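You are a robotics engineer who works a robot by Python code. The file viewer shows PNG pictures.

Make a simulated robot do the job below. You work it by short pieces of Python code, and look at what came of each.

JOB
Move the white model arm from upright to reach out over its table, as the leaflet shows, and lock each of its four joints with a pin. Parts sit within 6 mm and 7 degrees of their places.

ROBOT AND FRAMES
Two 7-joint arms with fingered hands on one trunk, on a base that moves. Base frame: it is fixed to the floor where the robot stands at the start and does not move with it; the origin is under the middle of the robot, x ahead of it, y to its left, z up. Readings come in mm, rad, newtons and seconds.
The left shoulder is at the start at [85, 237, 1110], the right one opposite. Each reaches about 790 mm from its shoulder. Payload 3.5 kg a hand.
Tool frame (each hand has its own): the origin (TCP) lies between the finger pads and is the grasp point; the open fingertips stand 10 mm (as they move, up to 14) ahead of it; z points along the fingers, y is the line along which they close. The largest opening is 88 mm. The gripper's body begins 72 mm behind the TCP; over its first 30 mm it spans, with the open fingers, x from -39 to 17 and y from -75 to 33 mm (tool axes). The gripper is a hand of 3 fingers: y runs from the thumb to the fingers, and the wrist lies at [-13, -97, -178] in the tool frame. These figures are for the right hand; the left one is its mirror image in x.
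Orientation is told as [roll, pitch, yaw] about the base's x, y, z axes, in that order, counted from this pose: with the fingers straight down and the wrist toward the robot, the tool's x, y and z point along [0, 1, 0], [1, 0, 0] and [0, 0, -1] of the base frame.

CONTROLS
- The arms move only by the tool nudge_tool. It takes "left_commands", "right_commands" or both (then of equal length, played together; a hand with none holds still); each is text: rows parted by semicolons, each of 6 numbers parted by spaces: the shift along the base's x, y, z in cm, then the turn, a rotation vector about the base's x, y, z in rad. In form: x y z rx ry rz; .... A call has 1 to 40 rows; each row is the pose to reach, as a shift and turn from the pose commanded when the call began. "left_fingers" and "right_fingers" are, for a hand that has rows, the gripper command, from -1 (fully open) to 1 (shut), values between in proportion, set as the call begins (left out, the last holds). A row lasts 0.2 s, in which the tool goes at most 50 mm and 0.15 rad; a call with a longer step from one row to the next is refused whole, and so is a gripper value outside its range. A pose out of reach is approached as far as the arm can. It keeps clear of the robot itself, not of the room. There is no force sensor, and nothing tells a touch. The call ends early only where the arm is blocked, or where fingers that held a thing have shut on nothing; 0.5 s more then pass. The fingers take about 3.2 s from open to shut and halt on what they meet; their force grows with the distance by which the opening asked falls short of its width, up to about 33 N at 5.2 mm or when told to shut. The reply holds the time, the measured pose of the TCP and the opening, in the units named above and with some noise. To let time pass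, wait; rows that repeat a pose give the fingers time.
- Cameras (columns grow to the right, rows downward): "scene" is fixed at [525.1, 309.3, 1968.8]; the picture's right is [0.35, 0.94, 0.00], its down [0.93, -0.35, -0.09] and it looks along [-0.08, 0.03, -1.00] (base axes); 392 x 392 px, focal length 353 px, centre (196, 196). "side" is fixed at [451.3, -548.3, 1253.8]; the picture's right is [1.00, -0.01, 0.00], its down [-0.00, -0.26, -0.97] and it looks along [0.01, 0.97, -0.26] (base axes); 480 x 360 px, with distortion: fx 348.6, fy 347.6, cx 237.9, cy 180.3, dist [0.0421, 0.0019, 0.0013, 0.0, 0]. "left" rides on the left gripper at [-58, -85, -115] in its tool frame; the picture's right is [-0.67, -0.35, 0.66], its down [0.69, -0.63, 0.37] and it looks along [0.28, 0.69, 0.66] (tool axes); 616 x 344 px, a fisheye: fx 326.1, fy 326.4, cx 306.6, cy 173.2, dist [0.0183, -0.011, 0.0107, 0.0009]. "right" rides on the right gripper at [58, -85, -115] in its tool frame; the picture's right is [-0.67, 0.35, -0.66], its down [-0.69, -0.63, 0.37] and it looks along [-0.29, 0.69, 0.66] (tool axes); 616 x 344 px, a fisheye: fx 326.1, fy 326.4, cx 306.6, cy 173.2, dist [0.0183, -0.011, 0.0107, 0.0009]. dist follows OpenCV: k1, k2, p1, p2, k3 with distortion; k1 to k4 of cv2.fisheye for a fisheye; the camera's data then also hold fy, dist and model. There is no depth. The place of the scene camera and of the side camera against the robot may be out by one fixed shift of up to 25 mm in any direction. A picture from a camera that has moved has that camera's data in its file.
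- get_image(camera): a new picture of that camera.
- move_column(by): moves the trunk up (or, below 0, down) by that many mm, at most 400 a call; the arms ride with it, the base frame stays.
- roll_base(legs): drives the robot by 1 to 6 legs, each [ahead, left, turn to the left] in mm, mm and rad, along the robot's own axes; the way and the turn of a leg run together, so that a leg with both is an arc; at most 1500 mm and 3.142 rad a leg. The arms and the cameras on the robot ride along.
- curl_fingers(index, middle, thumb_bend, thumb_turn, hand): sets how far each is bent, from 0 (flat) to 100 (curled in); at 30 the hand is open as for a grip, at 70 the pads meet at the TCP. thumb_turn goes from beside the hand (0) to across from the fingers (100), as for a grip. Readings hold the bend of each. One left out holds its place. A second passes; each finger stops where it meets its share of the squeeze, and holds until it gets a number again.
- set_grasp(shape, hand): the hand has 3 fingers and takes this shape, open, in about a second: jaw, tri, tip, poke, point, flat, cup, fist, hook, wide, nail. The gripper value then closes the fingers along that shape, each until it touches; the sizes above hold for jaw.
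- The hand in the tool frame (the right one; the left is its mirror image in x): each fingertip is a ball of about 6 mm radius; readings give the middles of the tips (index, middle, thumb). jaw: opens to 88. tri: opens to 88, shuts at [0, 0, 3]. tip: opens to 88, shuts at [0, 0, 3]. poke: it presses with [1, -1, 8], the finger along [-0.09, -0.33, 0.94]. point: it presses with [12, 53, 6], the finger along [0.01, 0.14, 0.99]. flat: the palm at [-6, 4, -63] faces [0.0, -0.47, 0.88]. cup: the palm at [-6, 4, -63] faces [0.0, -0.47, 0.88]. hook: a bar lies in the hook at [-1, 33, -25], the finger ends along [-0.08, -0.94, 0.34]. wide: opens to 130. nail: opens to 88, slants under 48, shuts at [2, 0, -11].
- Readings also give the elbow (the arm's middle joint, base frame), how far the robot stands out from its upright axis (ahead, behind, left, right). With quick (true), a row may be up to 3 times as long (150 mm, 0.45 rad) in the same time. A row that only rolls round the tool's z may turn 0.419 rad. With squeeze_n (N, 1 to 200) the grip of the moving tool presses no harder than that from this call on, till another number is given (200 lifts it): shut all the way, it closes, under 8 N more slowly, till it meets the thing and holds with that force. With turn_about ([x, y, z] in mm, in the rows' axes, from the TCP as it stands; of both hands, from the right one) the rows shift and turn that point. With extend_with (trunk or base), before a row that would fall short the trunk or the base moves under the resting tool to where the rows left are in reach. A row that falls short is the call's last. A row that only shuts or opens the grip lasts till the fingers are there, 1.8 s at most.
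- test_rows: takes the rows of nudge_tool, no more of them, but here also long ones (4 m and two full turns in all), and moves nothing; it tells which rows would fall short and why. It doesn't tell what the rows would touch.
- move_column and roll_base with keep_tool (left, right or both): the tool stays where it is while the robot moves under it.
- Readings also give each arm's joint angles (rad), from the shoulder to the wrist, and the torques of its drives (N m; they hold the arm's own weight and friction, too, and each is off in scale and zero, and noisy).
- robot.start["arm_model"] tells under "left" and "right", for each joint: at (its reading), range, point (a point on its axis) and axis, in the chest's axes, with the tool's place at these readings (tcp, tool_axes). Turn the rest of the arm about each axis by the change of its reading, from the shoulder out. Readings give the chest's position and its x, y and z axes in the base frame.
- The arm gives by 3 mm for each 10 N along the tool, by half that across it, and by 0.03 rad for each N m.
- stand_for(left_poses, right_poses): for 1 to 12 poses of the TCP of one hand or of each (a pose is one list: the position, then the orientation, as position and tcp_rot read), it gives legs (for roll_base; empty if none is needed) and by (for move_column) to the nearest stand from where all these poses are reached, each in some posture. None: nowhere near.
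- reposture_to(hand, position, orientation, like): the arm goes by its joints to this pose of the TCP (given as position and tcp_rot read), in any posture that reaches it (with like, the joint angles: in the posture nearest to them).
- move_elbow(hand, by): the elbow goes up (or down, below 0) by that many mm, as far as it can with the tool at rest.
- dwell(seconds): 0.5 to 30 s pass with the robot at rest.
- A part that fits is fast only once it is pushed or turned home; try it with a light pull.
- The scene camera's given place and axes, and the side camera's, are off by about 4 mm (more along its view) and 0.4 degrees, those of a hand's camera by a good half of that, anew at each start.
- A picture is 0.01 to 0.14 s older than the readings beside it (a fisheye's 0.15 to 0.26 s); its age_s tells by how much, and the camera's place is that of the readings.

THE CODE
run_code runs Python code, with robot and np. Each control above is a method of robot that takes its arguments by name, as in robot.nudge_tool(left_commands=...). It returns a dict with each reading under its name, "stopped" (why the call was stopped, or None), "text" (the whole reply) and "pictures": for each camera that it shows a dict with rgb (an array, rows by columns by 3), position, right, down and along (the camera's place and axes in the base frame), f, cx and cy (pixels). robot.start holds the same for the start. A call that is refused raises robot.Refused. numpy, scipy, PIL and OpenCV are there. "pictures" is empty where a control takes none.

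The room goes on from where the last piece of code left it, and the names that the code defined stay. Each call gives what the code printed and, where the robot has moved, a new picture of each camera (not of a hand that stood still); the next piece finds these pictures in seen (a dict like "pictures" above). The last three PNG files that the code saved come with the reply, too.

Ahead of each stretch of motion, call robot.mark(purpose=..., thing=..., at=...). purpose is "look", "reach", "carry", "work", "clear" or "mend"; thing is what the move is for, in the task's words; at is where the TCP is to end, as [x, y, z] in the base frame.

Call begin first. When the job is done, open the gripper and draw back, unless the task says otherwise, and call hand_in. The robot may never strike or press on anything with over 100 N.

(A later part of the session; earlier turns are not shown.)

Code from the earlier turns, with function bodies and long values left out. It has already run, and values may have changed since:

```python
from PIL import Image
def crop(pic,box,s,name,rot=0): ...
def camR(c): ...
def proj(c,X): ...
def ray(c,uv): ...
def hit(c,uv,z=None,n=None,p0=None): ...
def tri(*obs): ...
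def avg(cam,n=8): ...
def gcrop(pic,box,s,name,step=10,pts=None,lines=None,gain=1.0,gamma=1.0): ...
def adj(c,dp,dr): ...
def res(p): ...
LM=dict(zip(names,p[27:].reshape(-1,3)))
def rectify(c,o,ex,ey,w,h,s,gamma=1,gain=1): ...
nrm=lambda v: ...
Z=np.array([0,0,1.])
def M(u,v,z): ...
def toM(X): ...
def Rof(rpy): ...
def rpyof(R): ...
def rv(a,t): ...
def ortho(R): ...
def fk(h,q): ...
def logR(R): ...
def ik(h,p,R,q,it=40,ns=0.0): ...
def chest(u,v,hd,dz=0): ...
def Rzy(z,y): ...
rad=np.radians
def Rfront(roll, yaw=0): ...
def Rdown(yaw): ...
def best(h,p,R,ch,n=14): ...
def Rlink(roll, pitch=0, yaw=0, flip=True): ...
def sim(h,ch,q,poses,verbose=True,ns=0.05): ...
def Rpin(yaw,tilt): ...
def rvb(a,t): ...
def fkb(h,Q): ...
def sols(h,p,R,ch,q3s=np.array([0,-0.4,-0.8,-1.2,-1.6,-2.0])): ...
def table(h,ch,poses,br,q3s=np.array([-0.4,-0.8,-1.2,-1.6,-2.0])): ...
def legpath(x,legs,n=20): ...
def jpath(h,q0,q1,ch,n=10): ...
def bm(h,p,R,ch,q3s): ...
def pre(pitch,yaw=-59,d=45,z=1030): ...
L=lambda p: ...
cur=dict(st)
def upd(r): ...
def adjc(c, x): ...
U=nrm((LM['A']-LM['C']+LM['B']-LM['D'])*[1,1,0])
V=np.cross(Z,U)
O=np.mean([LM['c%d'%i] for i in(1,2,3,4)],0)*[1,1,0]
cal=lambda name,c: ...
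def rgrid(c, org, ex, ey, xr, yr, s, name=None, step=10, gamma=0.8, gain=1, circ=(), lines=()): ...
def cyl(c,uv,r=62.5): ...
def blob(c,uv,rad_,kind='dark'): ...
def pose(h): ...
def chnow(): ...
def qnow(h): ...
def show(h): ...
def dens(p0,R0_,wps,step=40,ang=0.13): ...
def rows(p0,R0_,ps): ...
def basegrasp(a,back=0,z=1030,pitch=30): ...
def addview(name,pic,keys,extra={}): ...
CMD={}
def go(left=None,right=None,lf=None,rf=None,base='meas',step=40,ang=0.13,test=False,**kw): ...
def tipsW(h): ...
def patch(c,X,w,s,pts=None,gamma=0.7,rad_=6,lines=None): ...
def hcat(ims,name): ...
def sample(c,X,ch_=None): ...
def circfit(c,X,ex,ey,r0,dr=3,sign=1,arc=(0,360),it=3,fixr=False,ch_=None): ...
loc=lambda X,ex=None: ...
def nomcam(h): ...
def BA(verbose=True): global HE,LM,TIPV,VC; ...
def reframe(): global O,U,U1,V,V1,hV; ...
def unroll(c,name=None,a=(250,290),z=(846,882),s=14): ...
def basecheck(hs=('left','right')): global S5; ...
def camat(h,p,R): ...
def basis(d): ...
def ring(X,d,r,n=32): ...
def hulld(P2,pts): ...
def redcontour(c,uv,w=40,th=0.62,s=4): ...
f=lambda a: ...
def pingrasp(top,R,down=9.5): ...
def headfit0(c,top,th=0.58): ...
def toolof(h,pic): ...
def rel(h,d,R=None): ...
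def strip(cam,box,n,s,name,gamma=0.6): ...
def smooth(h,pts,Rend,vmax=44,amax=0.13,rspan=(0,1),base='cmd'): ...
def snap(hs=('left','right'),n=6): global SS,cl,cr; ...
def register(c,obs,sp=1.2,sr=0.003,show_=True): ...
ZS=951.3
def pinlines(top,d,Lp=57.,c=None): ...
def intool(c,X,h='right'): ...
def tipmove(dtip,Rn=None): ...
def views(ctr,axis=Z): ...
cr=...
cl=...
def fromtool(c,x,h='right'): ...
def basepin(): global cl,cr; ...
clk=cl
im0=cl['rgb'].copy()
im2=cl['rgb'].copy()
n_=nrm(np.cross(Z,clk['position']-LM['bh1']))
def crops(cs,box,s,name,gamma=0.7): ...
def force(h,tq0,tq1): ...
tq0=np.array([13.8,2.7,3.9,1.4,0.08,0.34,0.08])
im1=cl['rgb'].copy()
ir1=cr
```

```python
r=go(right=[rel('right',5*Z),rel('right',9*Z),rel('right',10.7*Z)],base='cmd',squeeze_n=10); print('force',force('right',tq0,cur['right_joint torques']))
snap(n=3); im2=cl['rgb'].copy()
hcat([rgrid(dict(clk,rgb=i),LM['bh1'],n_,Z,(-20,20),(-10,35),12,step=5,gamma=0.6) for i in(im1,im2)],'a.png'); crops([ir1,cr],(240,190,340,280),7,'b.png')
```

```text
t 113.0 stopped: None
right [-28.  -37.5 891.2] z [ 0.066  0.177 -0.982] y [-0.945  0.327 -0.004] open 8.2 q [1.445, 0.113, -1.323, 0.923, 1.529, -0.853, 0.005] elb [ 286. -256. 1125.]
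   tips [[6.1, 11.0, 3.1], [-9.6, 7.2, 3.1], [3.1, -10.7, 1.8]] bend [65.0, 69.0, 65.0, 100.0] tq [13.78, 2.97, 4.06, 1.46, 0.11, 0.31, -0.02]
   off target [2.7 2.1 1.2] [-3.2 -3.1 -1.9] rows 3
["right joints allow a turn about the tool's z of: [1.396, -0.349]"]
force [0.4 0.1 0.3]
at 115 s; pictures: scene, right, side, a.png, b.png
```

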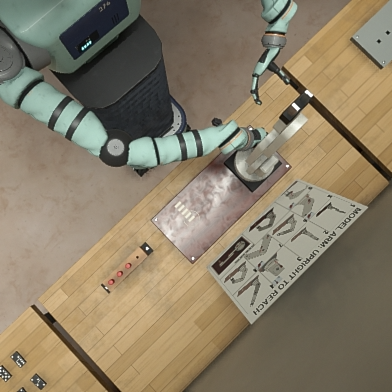

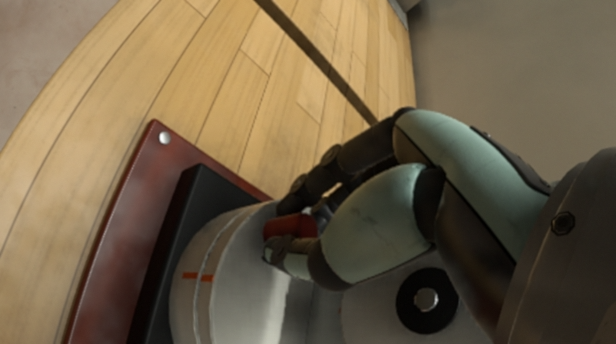

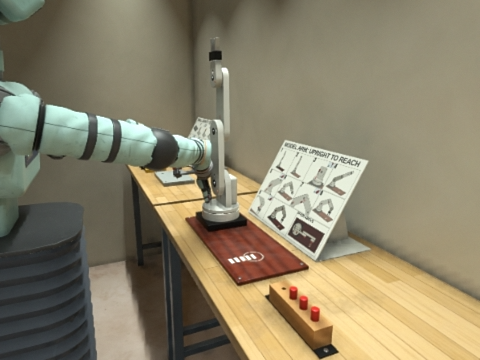

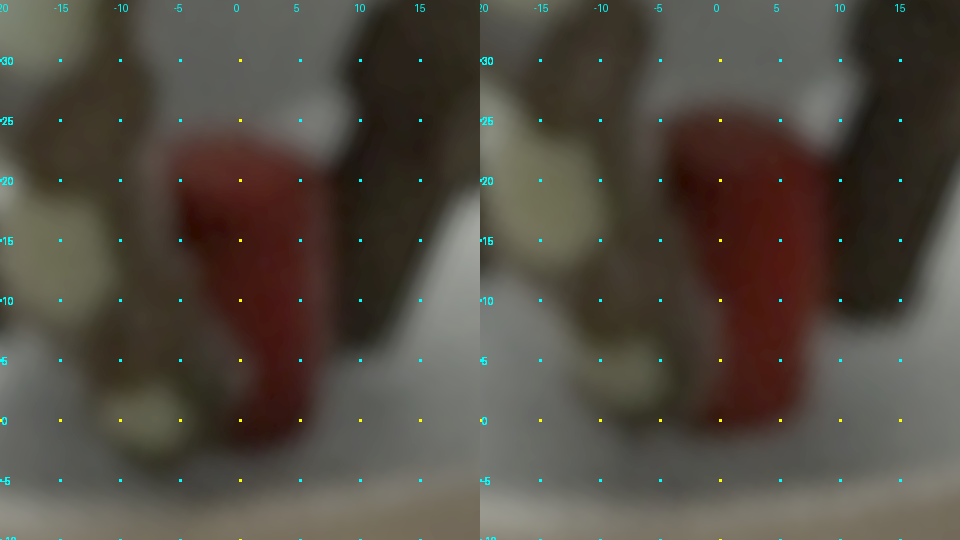

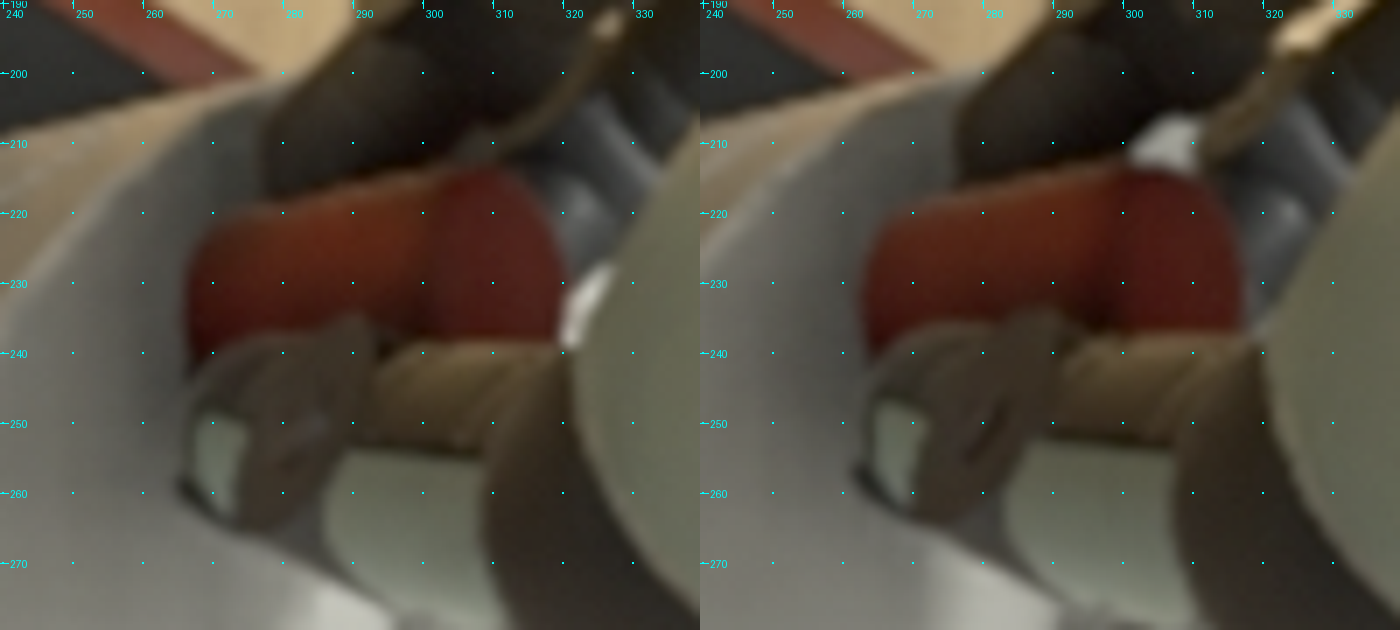

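```python
robot.mark(purpose='work',thing='first pin, lifted clear and pressed home again',at=L(CMD['right'][0]-3*Z))
ir2=cr; home1=CMD['right']
r=go(right=[rel('right',(-0.8*U+0.3*V)+dz*Z) for dz in(5,14,24)],base='cmd'); snap(n=2)
d_=np.abs(cr['rgb'][235:275,268:330].astype(float)-ir2['rgb'][235:275,268:330]).mean(); print('change of thumb in picture',d_)
if d_<9 and cur['right_fingertips'][2][0]<4:
    r=go(right=[rel('right',dz*Z) for dz in(8,14)],base='cmd')
basepin()
```

```text
t 116.4 stopped: None
right [-30.4 -39.3 914.3] z [ 0.064  0.178 -0.982] y [-0.945  0.327 -0.002] open 8.2 q [1.494, 0.143, -1.339, 0.969, 1.566, -0.874, 0.049] elb [ 292. -251. 1145.]
   tips [[5.0, 10.2, 4.2], [-10.0, 8.8, 4.3], [0.3, -12.6, 2.0]] bend [66.0, 68.0, 64.0, 100.0] tq [14.34, 3.28, 4.29, 1.11, 0.12, 0.15, 0.08]
   off target [ 1.1 -0.   0.3] [-2.5 -1.2 -1.9] rows 3
["right joints allow a turn about the tool's z of: [1.571, -0.524]"]
change of thumb in picture 9.259543010752688
reg [-1.5  1.  -0.8] [-1.   3.3  1.7] [[0.3, 0.1], [-0.2, -0.1]]
right of picture [ 0.6412 -0.7674  0.    ]
right of picture [0.8878 0.4603 0.    ]
marks: disc 270.97 drum 269.92 diff 1.04
tip by right camera [-30.4 -35.7 865.1]
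at 120 s; pictures: scene, right, side, a.png, b.png
```

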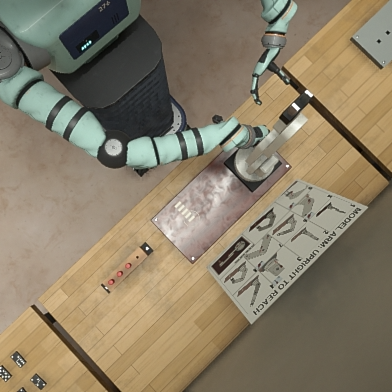

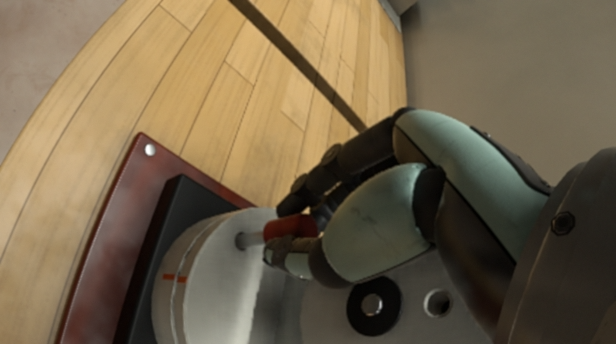

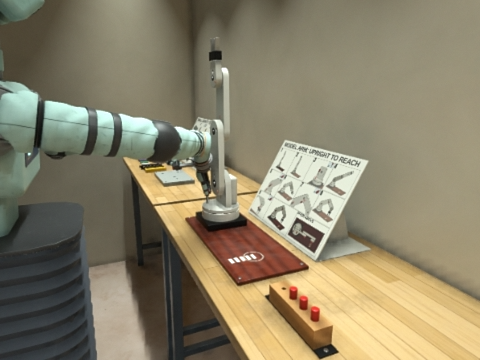

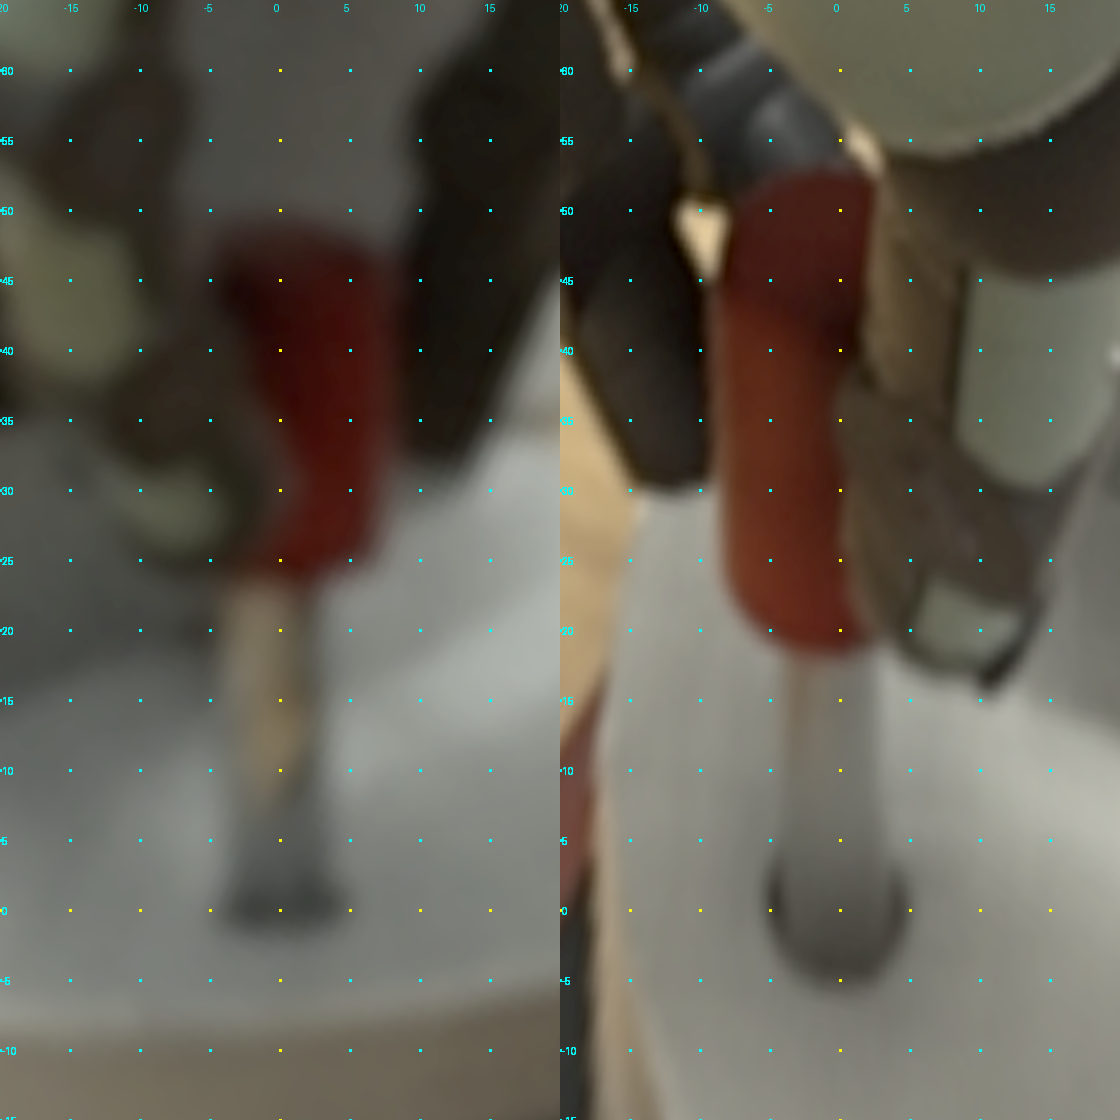

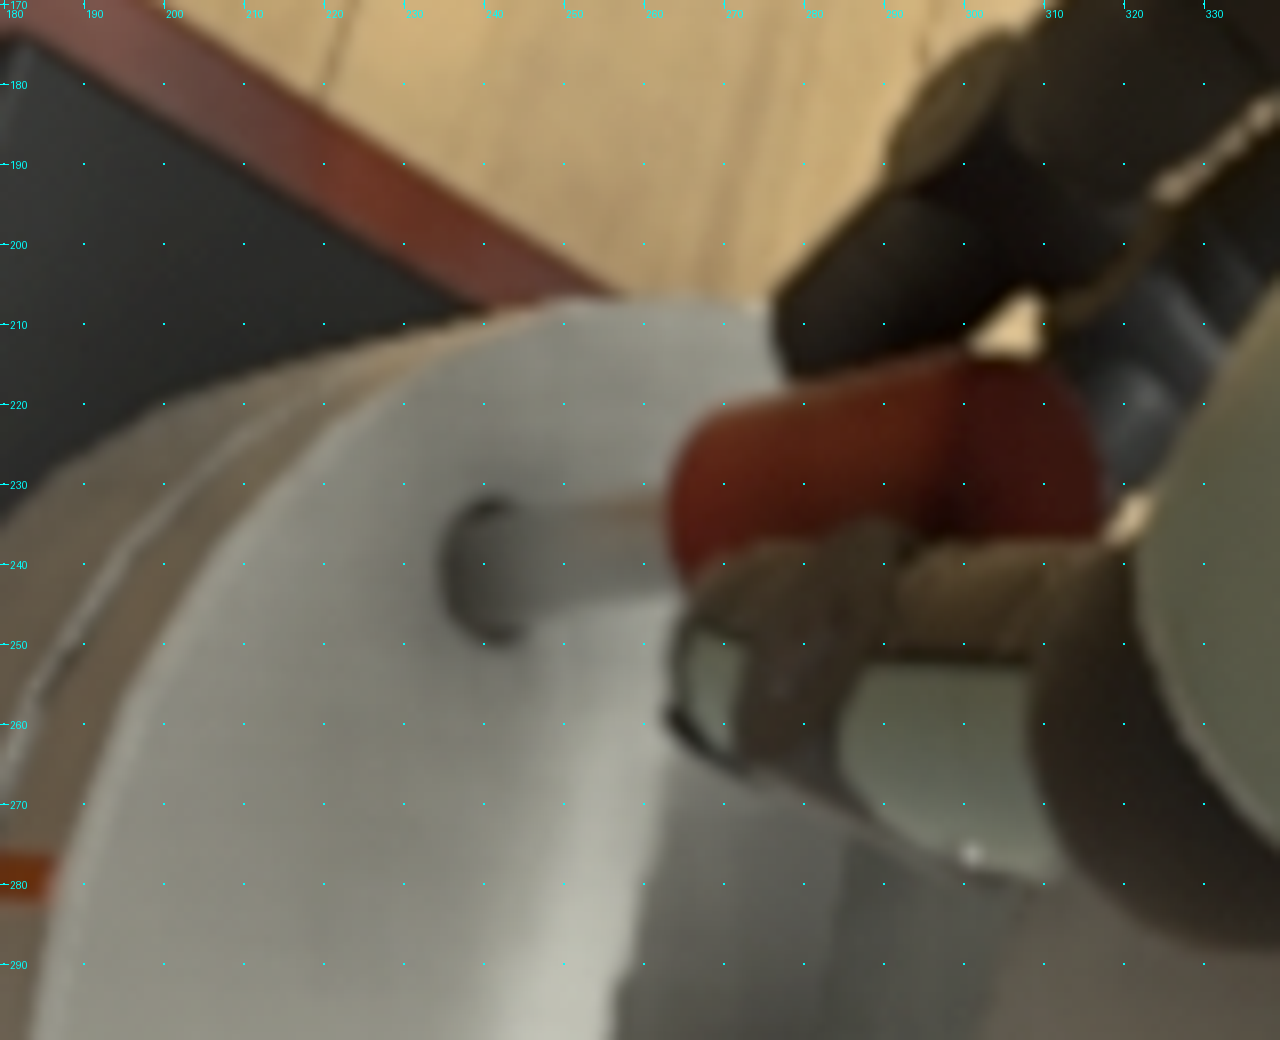

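```python
r=go(right=[rel('right',(0.4*U+0.4*V)+dz*Z) for dz in(7,11,11,7,2,-4,-11,-18,-23,-27,-30,-33,-34)],base='cmd'); print('force',force('right',tq0,cur['right_joint torques']))
snap(n=2); im1=cl['rgb'].copy(); ir1=cr
up=(pose('right')[0]-CMD['right'][0])[2]+3.5
r=go(right=[rel('right',up*0.6*Z),rel('right',up*Z)],base='cmd'); print('force',force('right',tq0,cur['right_joint torques']))
snap(n=2); im2=cl['rgb'].copy()
hcat([rgrid(dict(clk,rgb=i),LM['bh1'],n_,Z,(-20,20),(-10,35),12,step=5,gamma=0.6) for i in(im1,im2)],'a.png'); crops([ir1,cr],(240,190,340,280),7,'b.png')
```

```text
t 125.0 stopped: None
right [-30.3 -38.9 887.1] z [ 0.06   0.18  -0.982] y [-0.944  0.33   0.003] open 10.4 q [1.442, 0.091, -1.332, 0.878, 1.543, -0.827, -0.03] elb [ 280. -261. 1125.]
   tips [[4.9, 8.6, 1.8], [-8.9, 7.9, 4.0], [-0.1, -13.4, 2.0]] bend [69.0, 69.0, 64.0, 100.0] tq [6.76, 1.1, -0.52, 0.28, 0.17, -0.95, -0.04]
   off target [ 0.8 -0.   7.1] [ 0.1  3.2 -4.8] rows 13
["right joints allow a turn about the tool's z of: [1.222, -0.349]"]
force [ -0.1   0.1 -14.9]
t 127.1 stopped: None
right [-31.7 -37.5 889.3] z [ 0.066  0.178 -0.982] y [-0.945  0.328 -0.004] open 9.8 q [1.449, 0.103, -1.332, 0.901, 1.543, -0.843, -0.01] elb [ 284. -257. 1127.]
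   tips [[5.4, 10.2, 2.8], [-8.9, 7.9, 4.0], [1.0, -11.8, 2.0]] bend [67.0, 68.0, 64.0, 100.0] tq [15.34, 3.28, 4.71, 1.51, -0.08, 0.66, 0.05]
   off target [-0.5  1.4 -1.3] [-2.2 -3.5 -2.9] rows 2
["right joints allow a turn about the tool's z of: [1.396, -0.349]"]
force [-0.5  1.3  2.4]
at 129 s; pictures: scene, right, side, a.png, b.png
```

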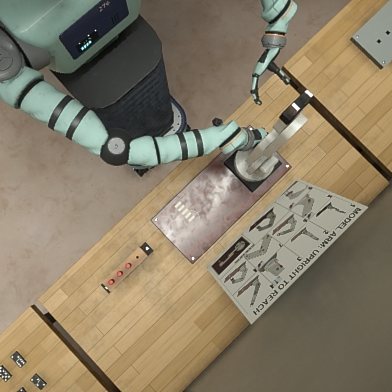

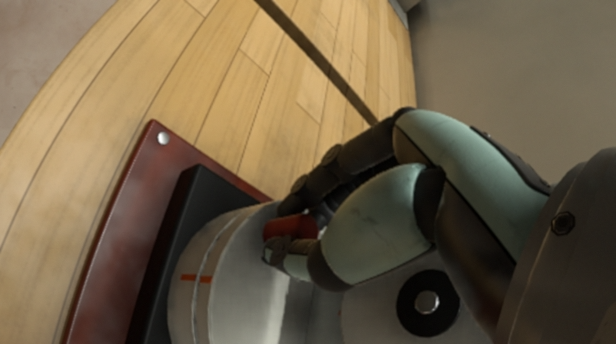

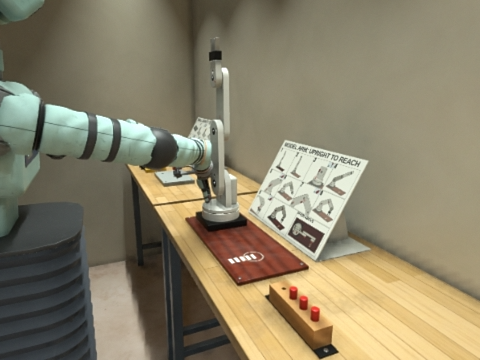

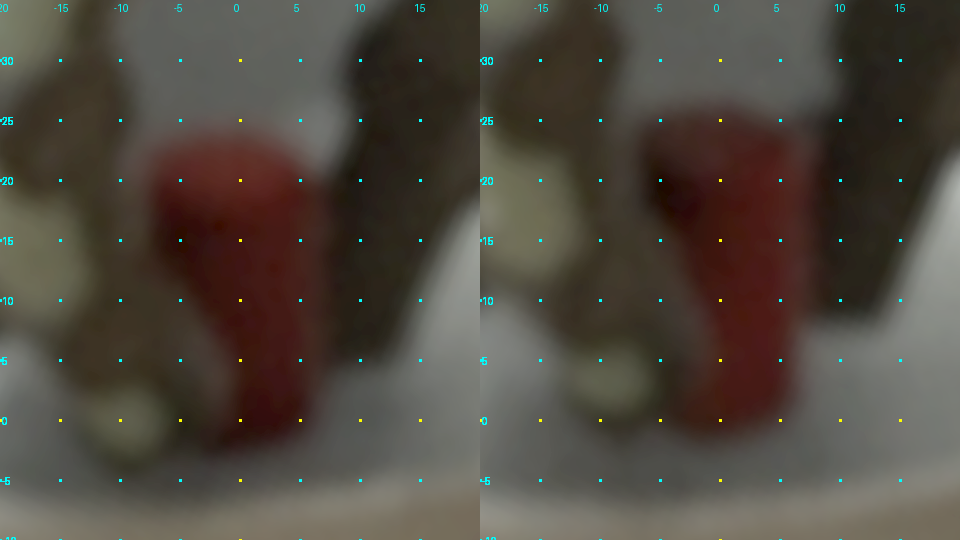

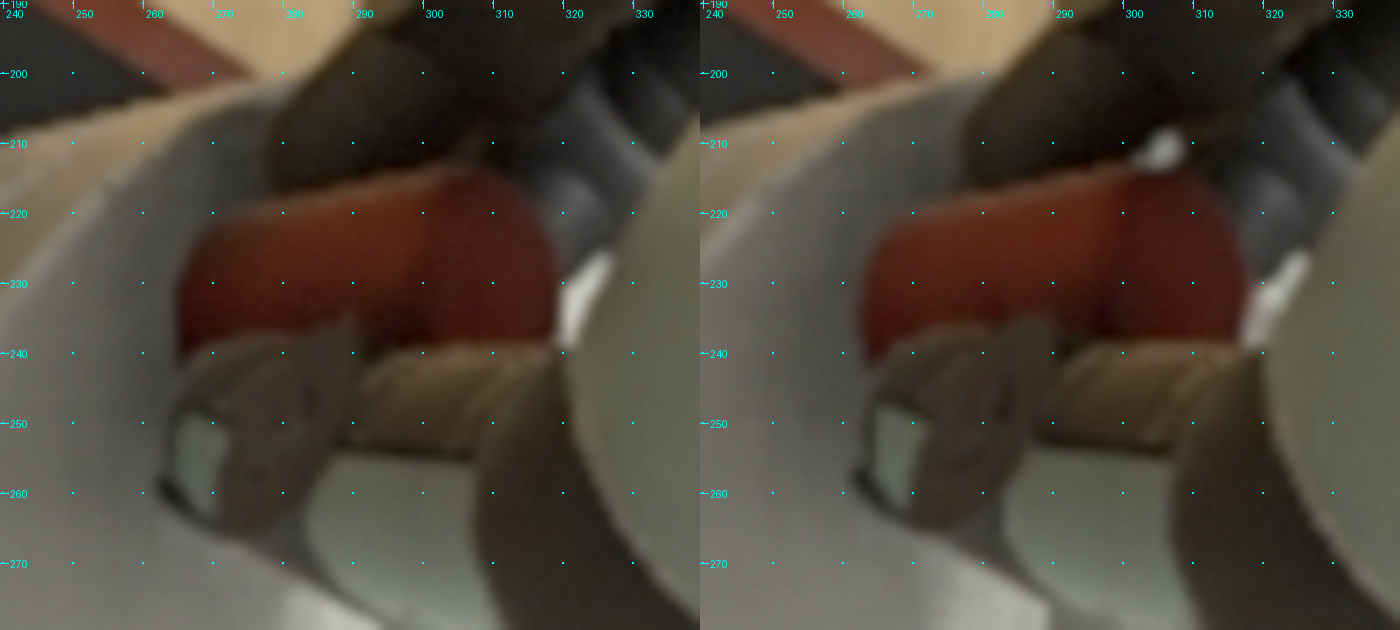

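```python
r=go(right=[rel('right',2.2*Z)],base='cmd'); print('force',force('right',tq0,cur['right_joint torques']))
snap(n=2); im3=cl['rgb'].copy()
hcat([rgrid(dict(clk,rgb=i),LM['bh1'],n_,Z,(-20,20),(-10,35),12,step=5,gamma=0.6) for i in(im1,im2,im3)],'a.png')
```

```text
t 131.2 stopped: None
right [-29.7 -38.3 891.6] z [ 0.066  0.178 -0.982] y [-0.945  0.328 -0.004] open 9.6 q [1.452, 0.108, -1.33, 0.911, 1.543, -0.848, -0.002] elb [ 287. -257. 1125.]
   tips [[5.3, 9.7, 3.0], [-10.2, 7.6, 3.5], [0.2, -11.7, 2.3]] bend [67.0, 68.0, 64.0, 100.0] tq [14.31, 3.94, 4.18, 1.25, -0.14, 0.48, 0.06]
   off target [ 1.5  0.6 -1.2] [-2.2 -3.5 -2.9] rows 1
["right joints allow a turn about the tool's z of: [1.396, -0.349]"]
force [0.1 1.5 0.9]
at 133 s; pictures: scene, side, a.png
```

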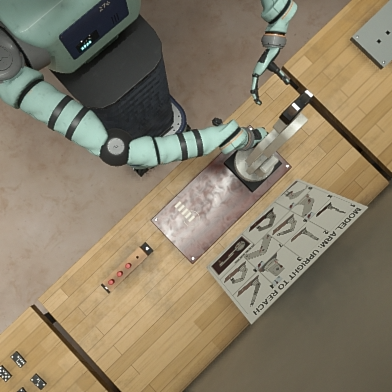

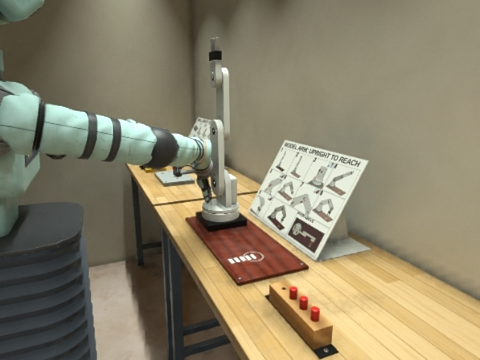

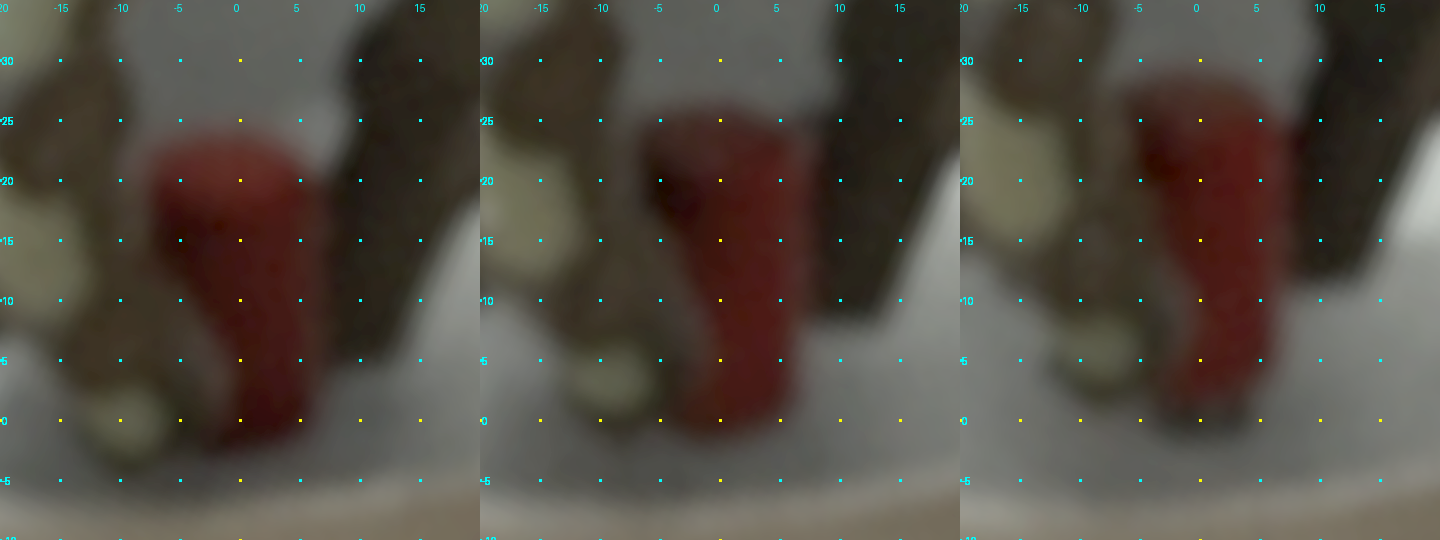

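```python
r=go(right=[rel('right',-3*Z),rel('right',-6*Z)],base='cmd'); print('force',force('right',tq0,cur['right_joint torques']))
robot.mark(purpose='clear',thing='first pin',at=L(CMD['right'][0]+30*Z-12*V))
r=go(right=[CMD['right']],rf=0.3,base='cmd')
snap(n=4)
hcat([rgrid(dict(clk,rgb=i),LM['bh1'],n_,Z,(-30,30),(-10,35),10,step=5,gamma=0.6) for i in(im1,cl['rgb'])],'a.png')
a1=1.05; U1=rv(Z,rad(a1))@U; V1=rv(Z,rad(a1))@V
c5=cal('left',S5['left']); Xc,r_,e=circfit(c5,O-20.7*V1+ZS*Z,U1,Z,12.5); print('cap',loc(Xc),r_)
Xe,r_,e=circfit(c5,O-19.2*V1+ZS*Z,U1,Z,38.5,sign=0,arc=(185,355)); print('end',loc(Xe),r_,e)
hcat([rgrid(c5,O-19.2*V1,U1,Z,(-45,45),(900,1000),9,gamma=0.6,step=5),rgrid(VC[9],O+0.5*V1,U1,Z,(-45,45),(870,970),9,gamma=0.6,step=5)],'b.png')
```

```text
t 135.6 stopped: None
right [-31.1 -38.1 887.9] z [ 0.065  0.178 -0.982] y [-0.945  0.328 -0.003] open 9.7 q [1.443, 0.103, -1.332, 0.902, 1.536, -0.838, -0.009] elb [ 286. -254. 1122.]
   tips [[5.3, 9.6, 3.1], [-8.9, 7.9, 2.6], [0.2, -11.7, 2.3]] bend [67.0, 68.0, 64.0, 100.0] tq [12.72, 3.67, 3.54, 1.0, 0.08, 0.07, 0.05]
   off target [0.1 0.9 1.1] [-1.9 -2.5 -2.9] rows 2
["right joints allow a turn about the tool's z of: [1.396, -0.349]"]
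force [ 1.4 -0.3 -0.9]
t 137.1 stopped: None
right [-30.8 -38.  887.4] z [ 0.066  0.178 -0.982] y [-0.945  0.328 -0.004] open 32.3 q [1.443, 0.103, -1.333, 0.902, 1.536, -0.84, -0.009] elb [ 286. -254. 1122.]
   tips [[5.4, 22.7, 3.2], [-9.9, 22.7, 4.3], [-0.4, -21.8, 2.0]] bend [54.0, 55.0, 56.0, 100.0] tq [13.84, 3.37, 3.87, 1.79, 0.11, 0.27, 0.09]
   off target [0.3 0.9 0.6] [-2.2 -3.5 -2.9] rows 1
["right joints allow a turn about the tool's z of: [1.396, -0.349]"]
cap [ -1.02 951.55] 12.82585429264549
end [ -1.29 951.56] 39.72196819867074 0.2827970971047087
at 140 s; pictures: scene, right, side, a.png, b.png
```

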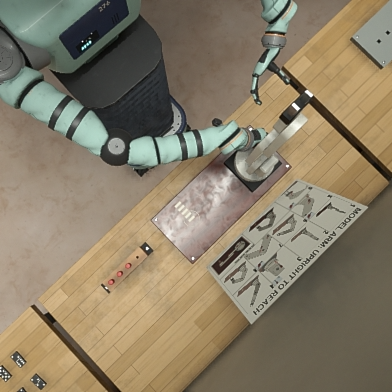

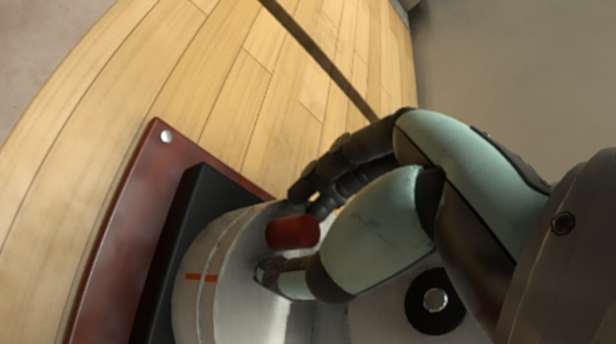

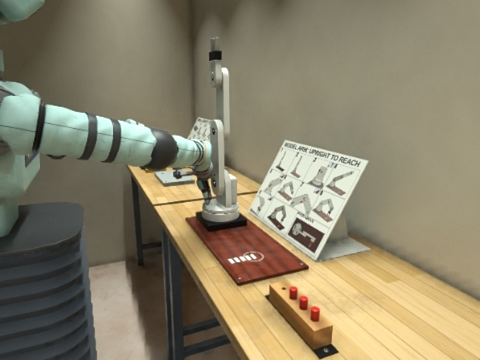

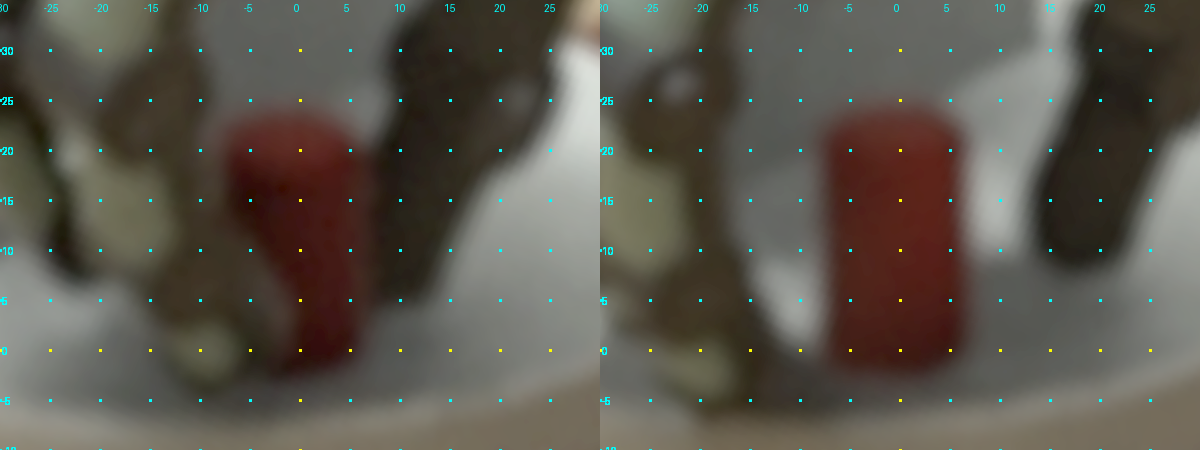

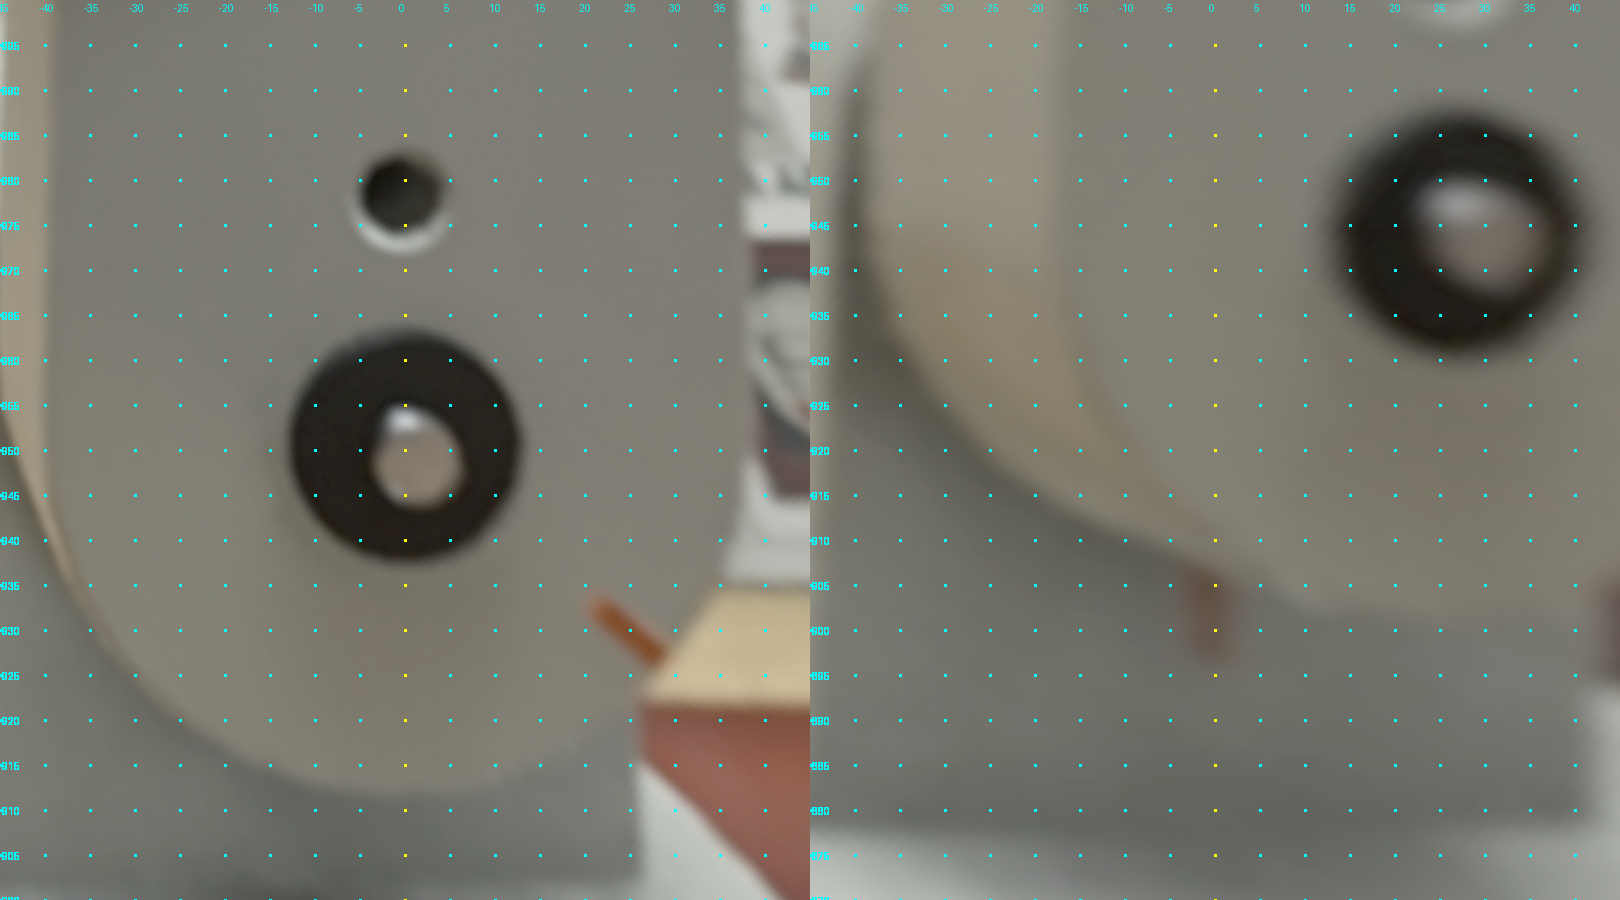

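```python
def ldir(q): return np.sin(rad(q))*U1+np.cos(rad(q))*Z
JS=O+ZS*Z
def linkgrasp(J,q,along,v,pitch=25,back=0,flip=True,side=0):
    R=Rlink(q,pitch,a1,flip); return J+along*ldir(q)+side*ldir(q+90)+v*V1-back*R[:,2],R
sg=lambda q,back=0: linkgrasp(JS,q,120,-13,25,back)
RP=Rpin(10,0)
def pingrasp(top,R,down=10): return top-down*Z-R@[0,0,3],R
P2=LM['p2']+0.3*U; G=pingrasp(P2,RP)
c0=CMD['right']; lift=[rel('right',d) for d in(6*Z,16*Z-2*V,27*Z-9*V)]
CMD['right']=lift[-1]; wr=lift+smooth('right',[M(0,-80,925),M(250,-90,930),G[0]+45*Z-45*U-5*V,G[0]+28*Z],RP,rspan=(0.1,0.95))+[(G[0]+d*Z,RP) for d in(16,7,2,0)]; CMD['right']=c0
wl=[CMD['left']]*7+smooth('left',[M(-70,-100,1055),M(-12,-72,1092),sg(0,35)[0]],sg(0)[1],vmax=35)+[sg(0,b) for b in(22,12,4,0)]
go(left=wl,right=wr,base='cmd',ang=0.15,test=True)
go(left=wl+[sg(q) for q in np.linspace(0,50,8)[1:]],base='cmd',ang=0.15,test=True);
print([toM(w[0]).round().tolist() for w in wr]); print([toM(w[0]).round().tolist() for w in wl]); show('left'); print(toM(CMD['left'][0]))
```

```text
22 rows: every row is in reach
left fingertips at the last pose, as now bent (base frame): [[417.0, 510.0, 1068.0], [424.0, 513.0, 1081.0], [377.0, 602.0, 1073.0]]
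right fingertips at the last pose, as now bent (base frame): [[591.0, 91.0, 854.0], [599.0, 78.0, 853.0], [557.0, 63.0, 855.0]]
26 rows: left hand would fall short: row 12, 13, 14, 15, 16, 17, 18, 19, 20, 21, 22, 23, 24, 25, 26 (row 12: the arm would meet the other arm; short by 7.0 mm and 0.0 rad; the last pose is in reach with the trunk moved by -100.0 mm; with extend_with the robot looks for a place from which the rows are in reach)
left fingertips at the last pose, as now bent (base frame): [[446.0, 446.0, 989.0], [457.0, 440.0, 997.0], [422.0, 502.0, 1069.0]]
[[-31.0, -39.0, 893.0], [-31.0, -41.0, 903.0], [-31.0, -48.0, 914.0], [-22.0, -61.0, 918.0], [2.0, -80.0, 925.0], [45.0, -84.0, 927.0], [87.0, -87.0, 928.0], [130.0, -88.0, 929.0], [173.0, -89.0, 930.0], [216.0, -90.0, 930.0], [259.0, -90.0, 930.0], [301.0, -85.0, 928.0], [343.0, -76.0, 924.0], [384.0, -65.0, 918.0], [424.0, -54.0, 910.0], [466.0, -46.0, 902.0], [496.0, -42.0, 892.0], [511.0, -41.0, 885.0], [511.0, -41.0, 873.0], [511.0, -41.0, 864.0], [511.0, -41.0, 859.0], [511.0, -41.0, 857.0]]
[[-140.0, -105.0, 995.0], [-140.0, -105.0, 995.0], [-140.0, -105.0, 995.0], [-140.0, -105.0, 995.0], [-140.0, -105.0, 995.0], [-140.0, -105.0, 995.0], [-140.0, -105.0, 995.0], [-131.0, -105.0, 1004.0], [-114.0, -104.0, 1020.0], [-89.0, -102.0, 1040.0], [-64.0, -99.0, 1059.0], [-40.0, -91.0, 1078.0], [-16.0, -76.0, 1091.0], [-3.0, -56.0, 1090.0], [1.0, -45.0, 1086.0], [1.0, -33.0, 1081.0], [0.0, -24.0, 1076.0], [0.0, -17.0, 1073.0], [0.0, -13.0, 1071.0]]
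left [-142.5 -105.4  997.5] z [ 0.145  0.851 -0.505] y [ 0.986 -0.169 -0.001] open 80.0 q [0.143, 1.068, -0.049, 2.082, 1.808, -0.848, -1.508] elb [-385. -490. 1043.]
   tips [[-4.9, 50.1, 2.4], [10.5, 49.3, 3.3], [0.1, -49.4, 0.6]] bend [31.0, 30.0, 35.0, 97.0] tq [5.44, 9.61, 5.22, 2.66, -0.01, 0.48, 0.11]
[-140.5 -105.1  995. ]
at 142 s; pictures: scene, side
```

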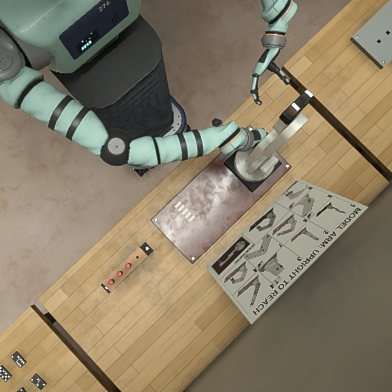

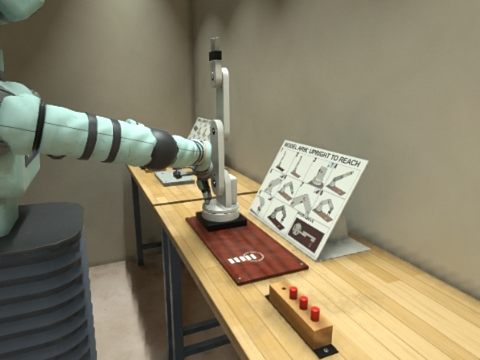

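```python
CMD['left']=(CMD['left'][0]-0.4*U-0.5*V+2.3*Z,CMD['left'][1])
P2=LM['p2']-0.2*U; G=pingrasp(P2,RP)
CMD['right']=lift[-1]; wr=lift+smooth('right',[M(0,-80,925),M(250,-90,930),G[0]+45*Z-45*U-5*V,G[0]+28*Z],RP,rspan=(0.1,0.95))+[(G[0]+d*Z,RP) for d in(16,7,2,0)]; CMD['right']=c0
wl=[CMD['left']]*9+smooth('left',[M(-70,-100,1055),M(-12,-72,1092),sg(0,35)[0]],sg(0)[1],vmax=35)+[sg(0,b) for b in(22,12,4,0)]
robot.mark(purpose='reach',thing='upper arm (left hand) and second pin (right hand)',at=L(sg(0)[0]))
r=go(left=wl,right=wr,base='cmd',ang=0.15)
snap()
def pincheck(top,name='a.png'):
    H=headfit0(cr,top); x=intool(cr,H-10*Z); print('mid-head in tool',x.round(2))
    gcrop(cr,(200,150,380,300),6,name,gamma=0.6,lines=[ring(H,Z,8),ring(H-21*Z,Z,8)]); return x
x=pincheck(LM['p2'])
Xc,r_,e=circfit(cl,O-20.7*V1+ZS*Z,U1,Z,12.5); print('cap',loc(Xc),r_)
```

```text
t 147.9 stopped: None
left [   1.2  -13.7 1070.4] z [-0.016  0.902 -0.431] y [ 1.     0.017 -0.   ] open 80.0 q [0.735, 0.761, -0.419, 2.018, 1.035, -1.066, -0.665] elb [-291. -339. 1029.]
   tips [[-4.9, 50.1, 2.4], [10.5, 49.3, 3.3], [0.1, -49.4, 0.6]] bend [31.0, 30.0, 35.0, 97.0] tq [10.91, 5.75, 4.88, 2.48, -0.21, 0.36, 0.08]
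   off target [ 1.  -0.7 -0.9] [-9.5 -0.2 -1.2] rows 22
right [512.1 -41.1 856.3] z [ 0.003 -0.002 -1.   ] y [-0.172  0.985 -0.002] open 32.3 q [1.042, 1.272, -1.337, 1.449, 1.44, -0.572, 0.529] elb [ 608. -385. 1164.]
   tips [[4.8, 22.0, 2.6], [-9.9, 22.7, 4.3], [-0.4, -21.8, 2.0]] bend [56.0, 55.0, 55.0, 100.0] tq [9.81, 8.8, 4.93, 0.45, -0.03, 0.3, 0.08]
   off target [ 1.3 -0.4 -0.4] [-1.5 -3.3 -1.2] rows 22
["left joints allow a turn about the tool's z of: [4.887, -1.222]", "right joints allow a turn about the tool's z of: [0.0, 0.0]"]
head [513.27 -40.33   7.99  20.04] 0.17
mid-head in tool [-0.09  0.2   3.21]
cap [ -0.99 951.66] 13.019150705765712
at 151 s; pictures: scene, right, left, side, a.png
```

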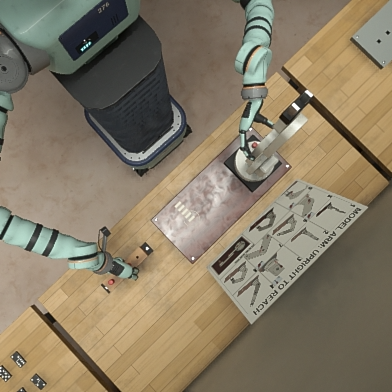

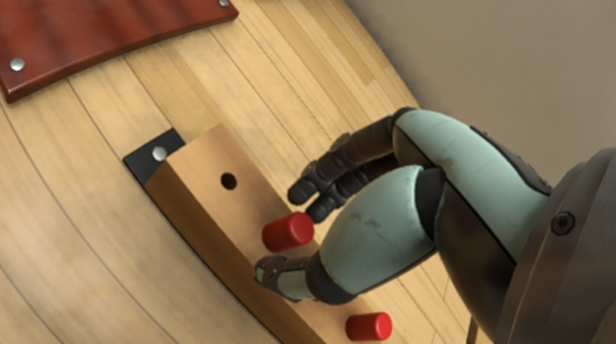

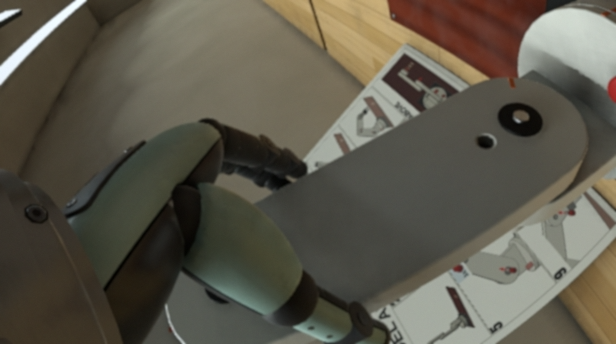

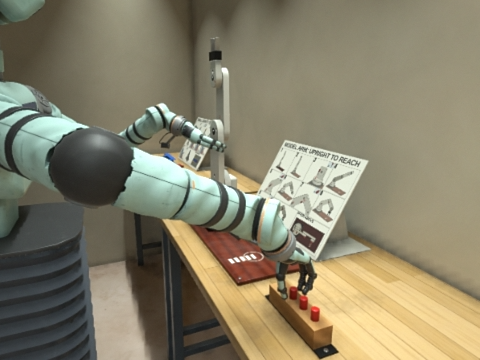

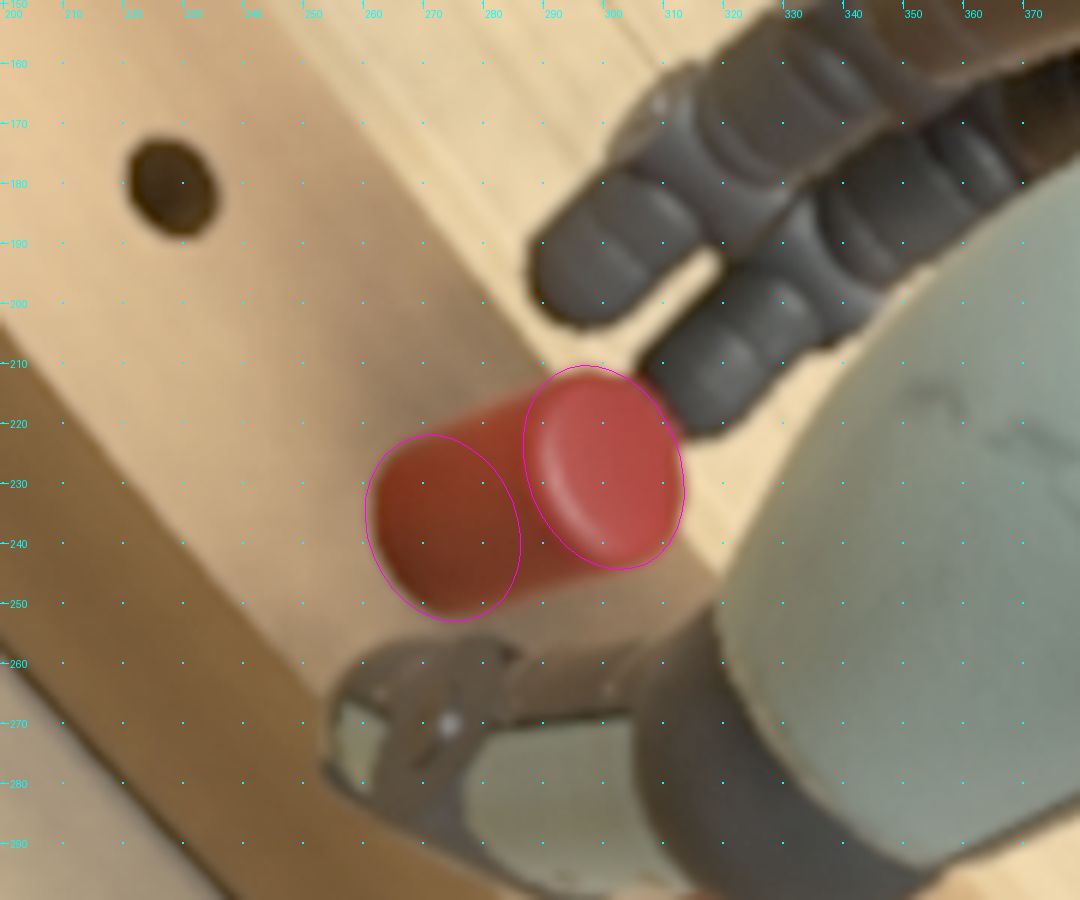

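```python
robot.mark(purpose='work',thing='shoulder joint of the model arm',at=L(sg(50)[0]))
r=go(left=[CMD['left']],lf=1,base='cmd',squeeze_n=200); tqL=np.array(cur['left_joint torques']); L0=avg('left',2)
prof=np.array([.03,.09,.18,.28,.38,.48,.58,.68,.78,.87,.94,.98,1])
if 62<cur['left_opening']<74:
    r=go(left=[sg(q) for q in 48*prof],base='cmd')
snap(('left','side','scene'),4); cs=cal('side',SS['side']); cc=cal('scene',SS['scene'])
L1,L2=169.,159.7
def joints(q1,q2=0,q3=0):
    E=JS+L1*ldir(q1); Wr=E+L2*ldir(q1+q2); return E,Wr,Wr+59.5*ldir(q1+q2+q3)
def blockpos(q,cams_):
    X=joints(*q)[2]-11*V1; return tri(*[(c,blob(c,proj(c,X)[0],38*c['f']/np.linalg.norm(X-c['position']))) for c in cams_])
def outline(q1,q2=0,q3=0):
    E,Wr,B=joints(q1,q2,q3); out=[]
    for A_,B_,ra,rb,q,v in[(JS,E,39,34.5,q1,-19.2),(E,Wr,34.5,29.5,q1+q2,0.5)]:
        pts=[A_+ra*ldir(q+t) for t in range(90,271,10)]+[B_+rb*ldir(q+t) for t in range(-90,91,10)]; out.append(np.array(pts+pts[:1])+v*V1)
    q=q1+q2+q3; out.append(np.array([B+a*ldir(q)+b*ldir(q+90)-22*V1 for a,b in[(-12,-25),(12,-25),(12,25),(-12,25),(-12,-25)]]))
    out+=[np.array([B+a*ldir(q)+b*ldir(q+90)-11*V1 for a in(12,50)]) for b in(-16,16)]
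    return out
gcrop(cs,(185,70,305,240),7,'a.png',lines=outline(48)); gcrop(cc,(130,130,290,290),7,'b.png',lines=outline(48)); crops([L0,cl],(230,60,616,344),2,'c.png')
```

```text
t 152.9 stopped: None
left [   0.6  -12.2 1070.9] z [-0.015  0.902 -0.431] y [1.    0.017 0.001] open 67.4 q [0.737, 0.763, -0.417, 2.016, 1.038, -1.065, -0.667] elb [-292. -336. 1034.]
   tips [[-5.4, 40.1, 2.7], [9.4, 40.7, 3.0], [0.2, -40.2, 2.6]] bend [39.0, 39.0, 45.0, 99.0] tq [10.17, 4.54, 4.06, 2.75, 0.01, 0.6, 0.05]
   off target [ 0.3  0.8 -0.4] [-9.4 -1.2 -1.2] rows 1
["left joints allow a turn about the tool's z of: [4.887, -1.222]"]
t 155.8 stopped: None
left [  89.3  -11.5 1032.5] z [-0.336  0.896 -0.289] y [ 0.675  0.016 -0.738] open 66.5 q [1.161, 0.471, -0.885, 1.766, 1.012, -1.838, -0.517] elb [-172. -254. 1083.]
   tips [[-4.1, 39.9, 4.1], [9.9, 39.9, 3.3], [1.1, -40.2, 1.7]] bend [39.0, 39.0, 46.0, 99.0] tq [11.14, 1.52, 3.98, 2.7, 0.17, 0.32, -0.04]
   off target [-0.1 -0.1  0.9] [-3.5 -7.8  8.9] rows 13
["left joints allow a turn about the tool's z of: [4.189, -2.443]"]
at 156 s; pictures: scene, left, side, a.png, b.png, c.png
```

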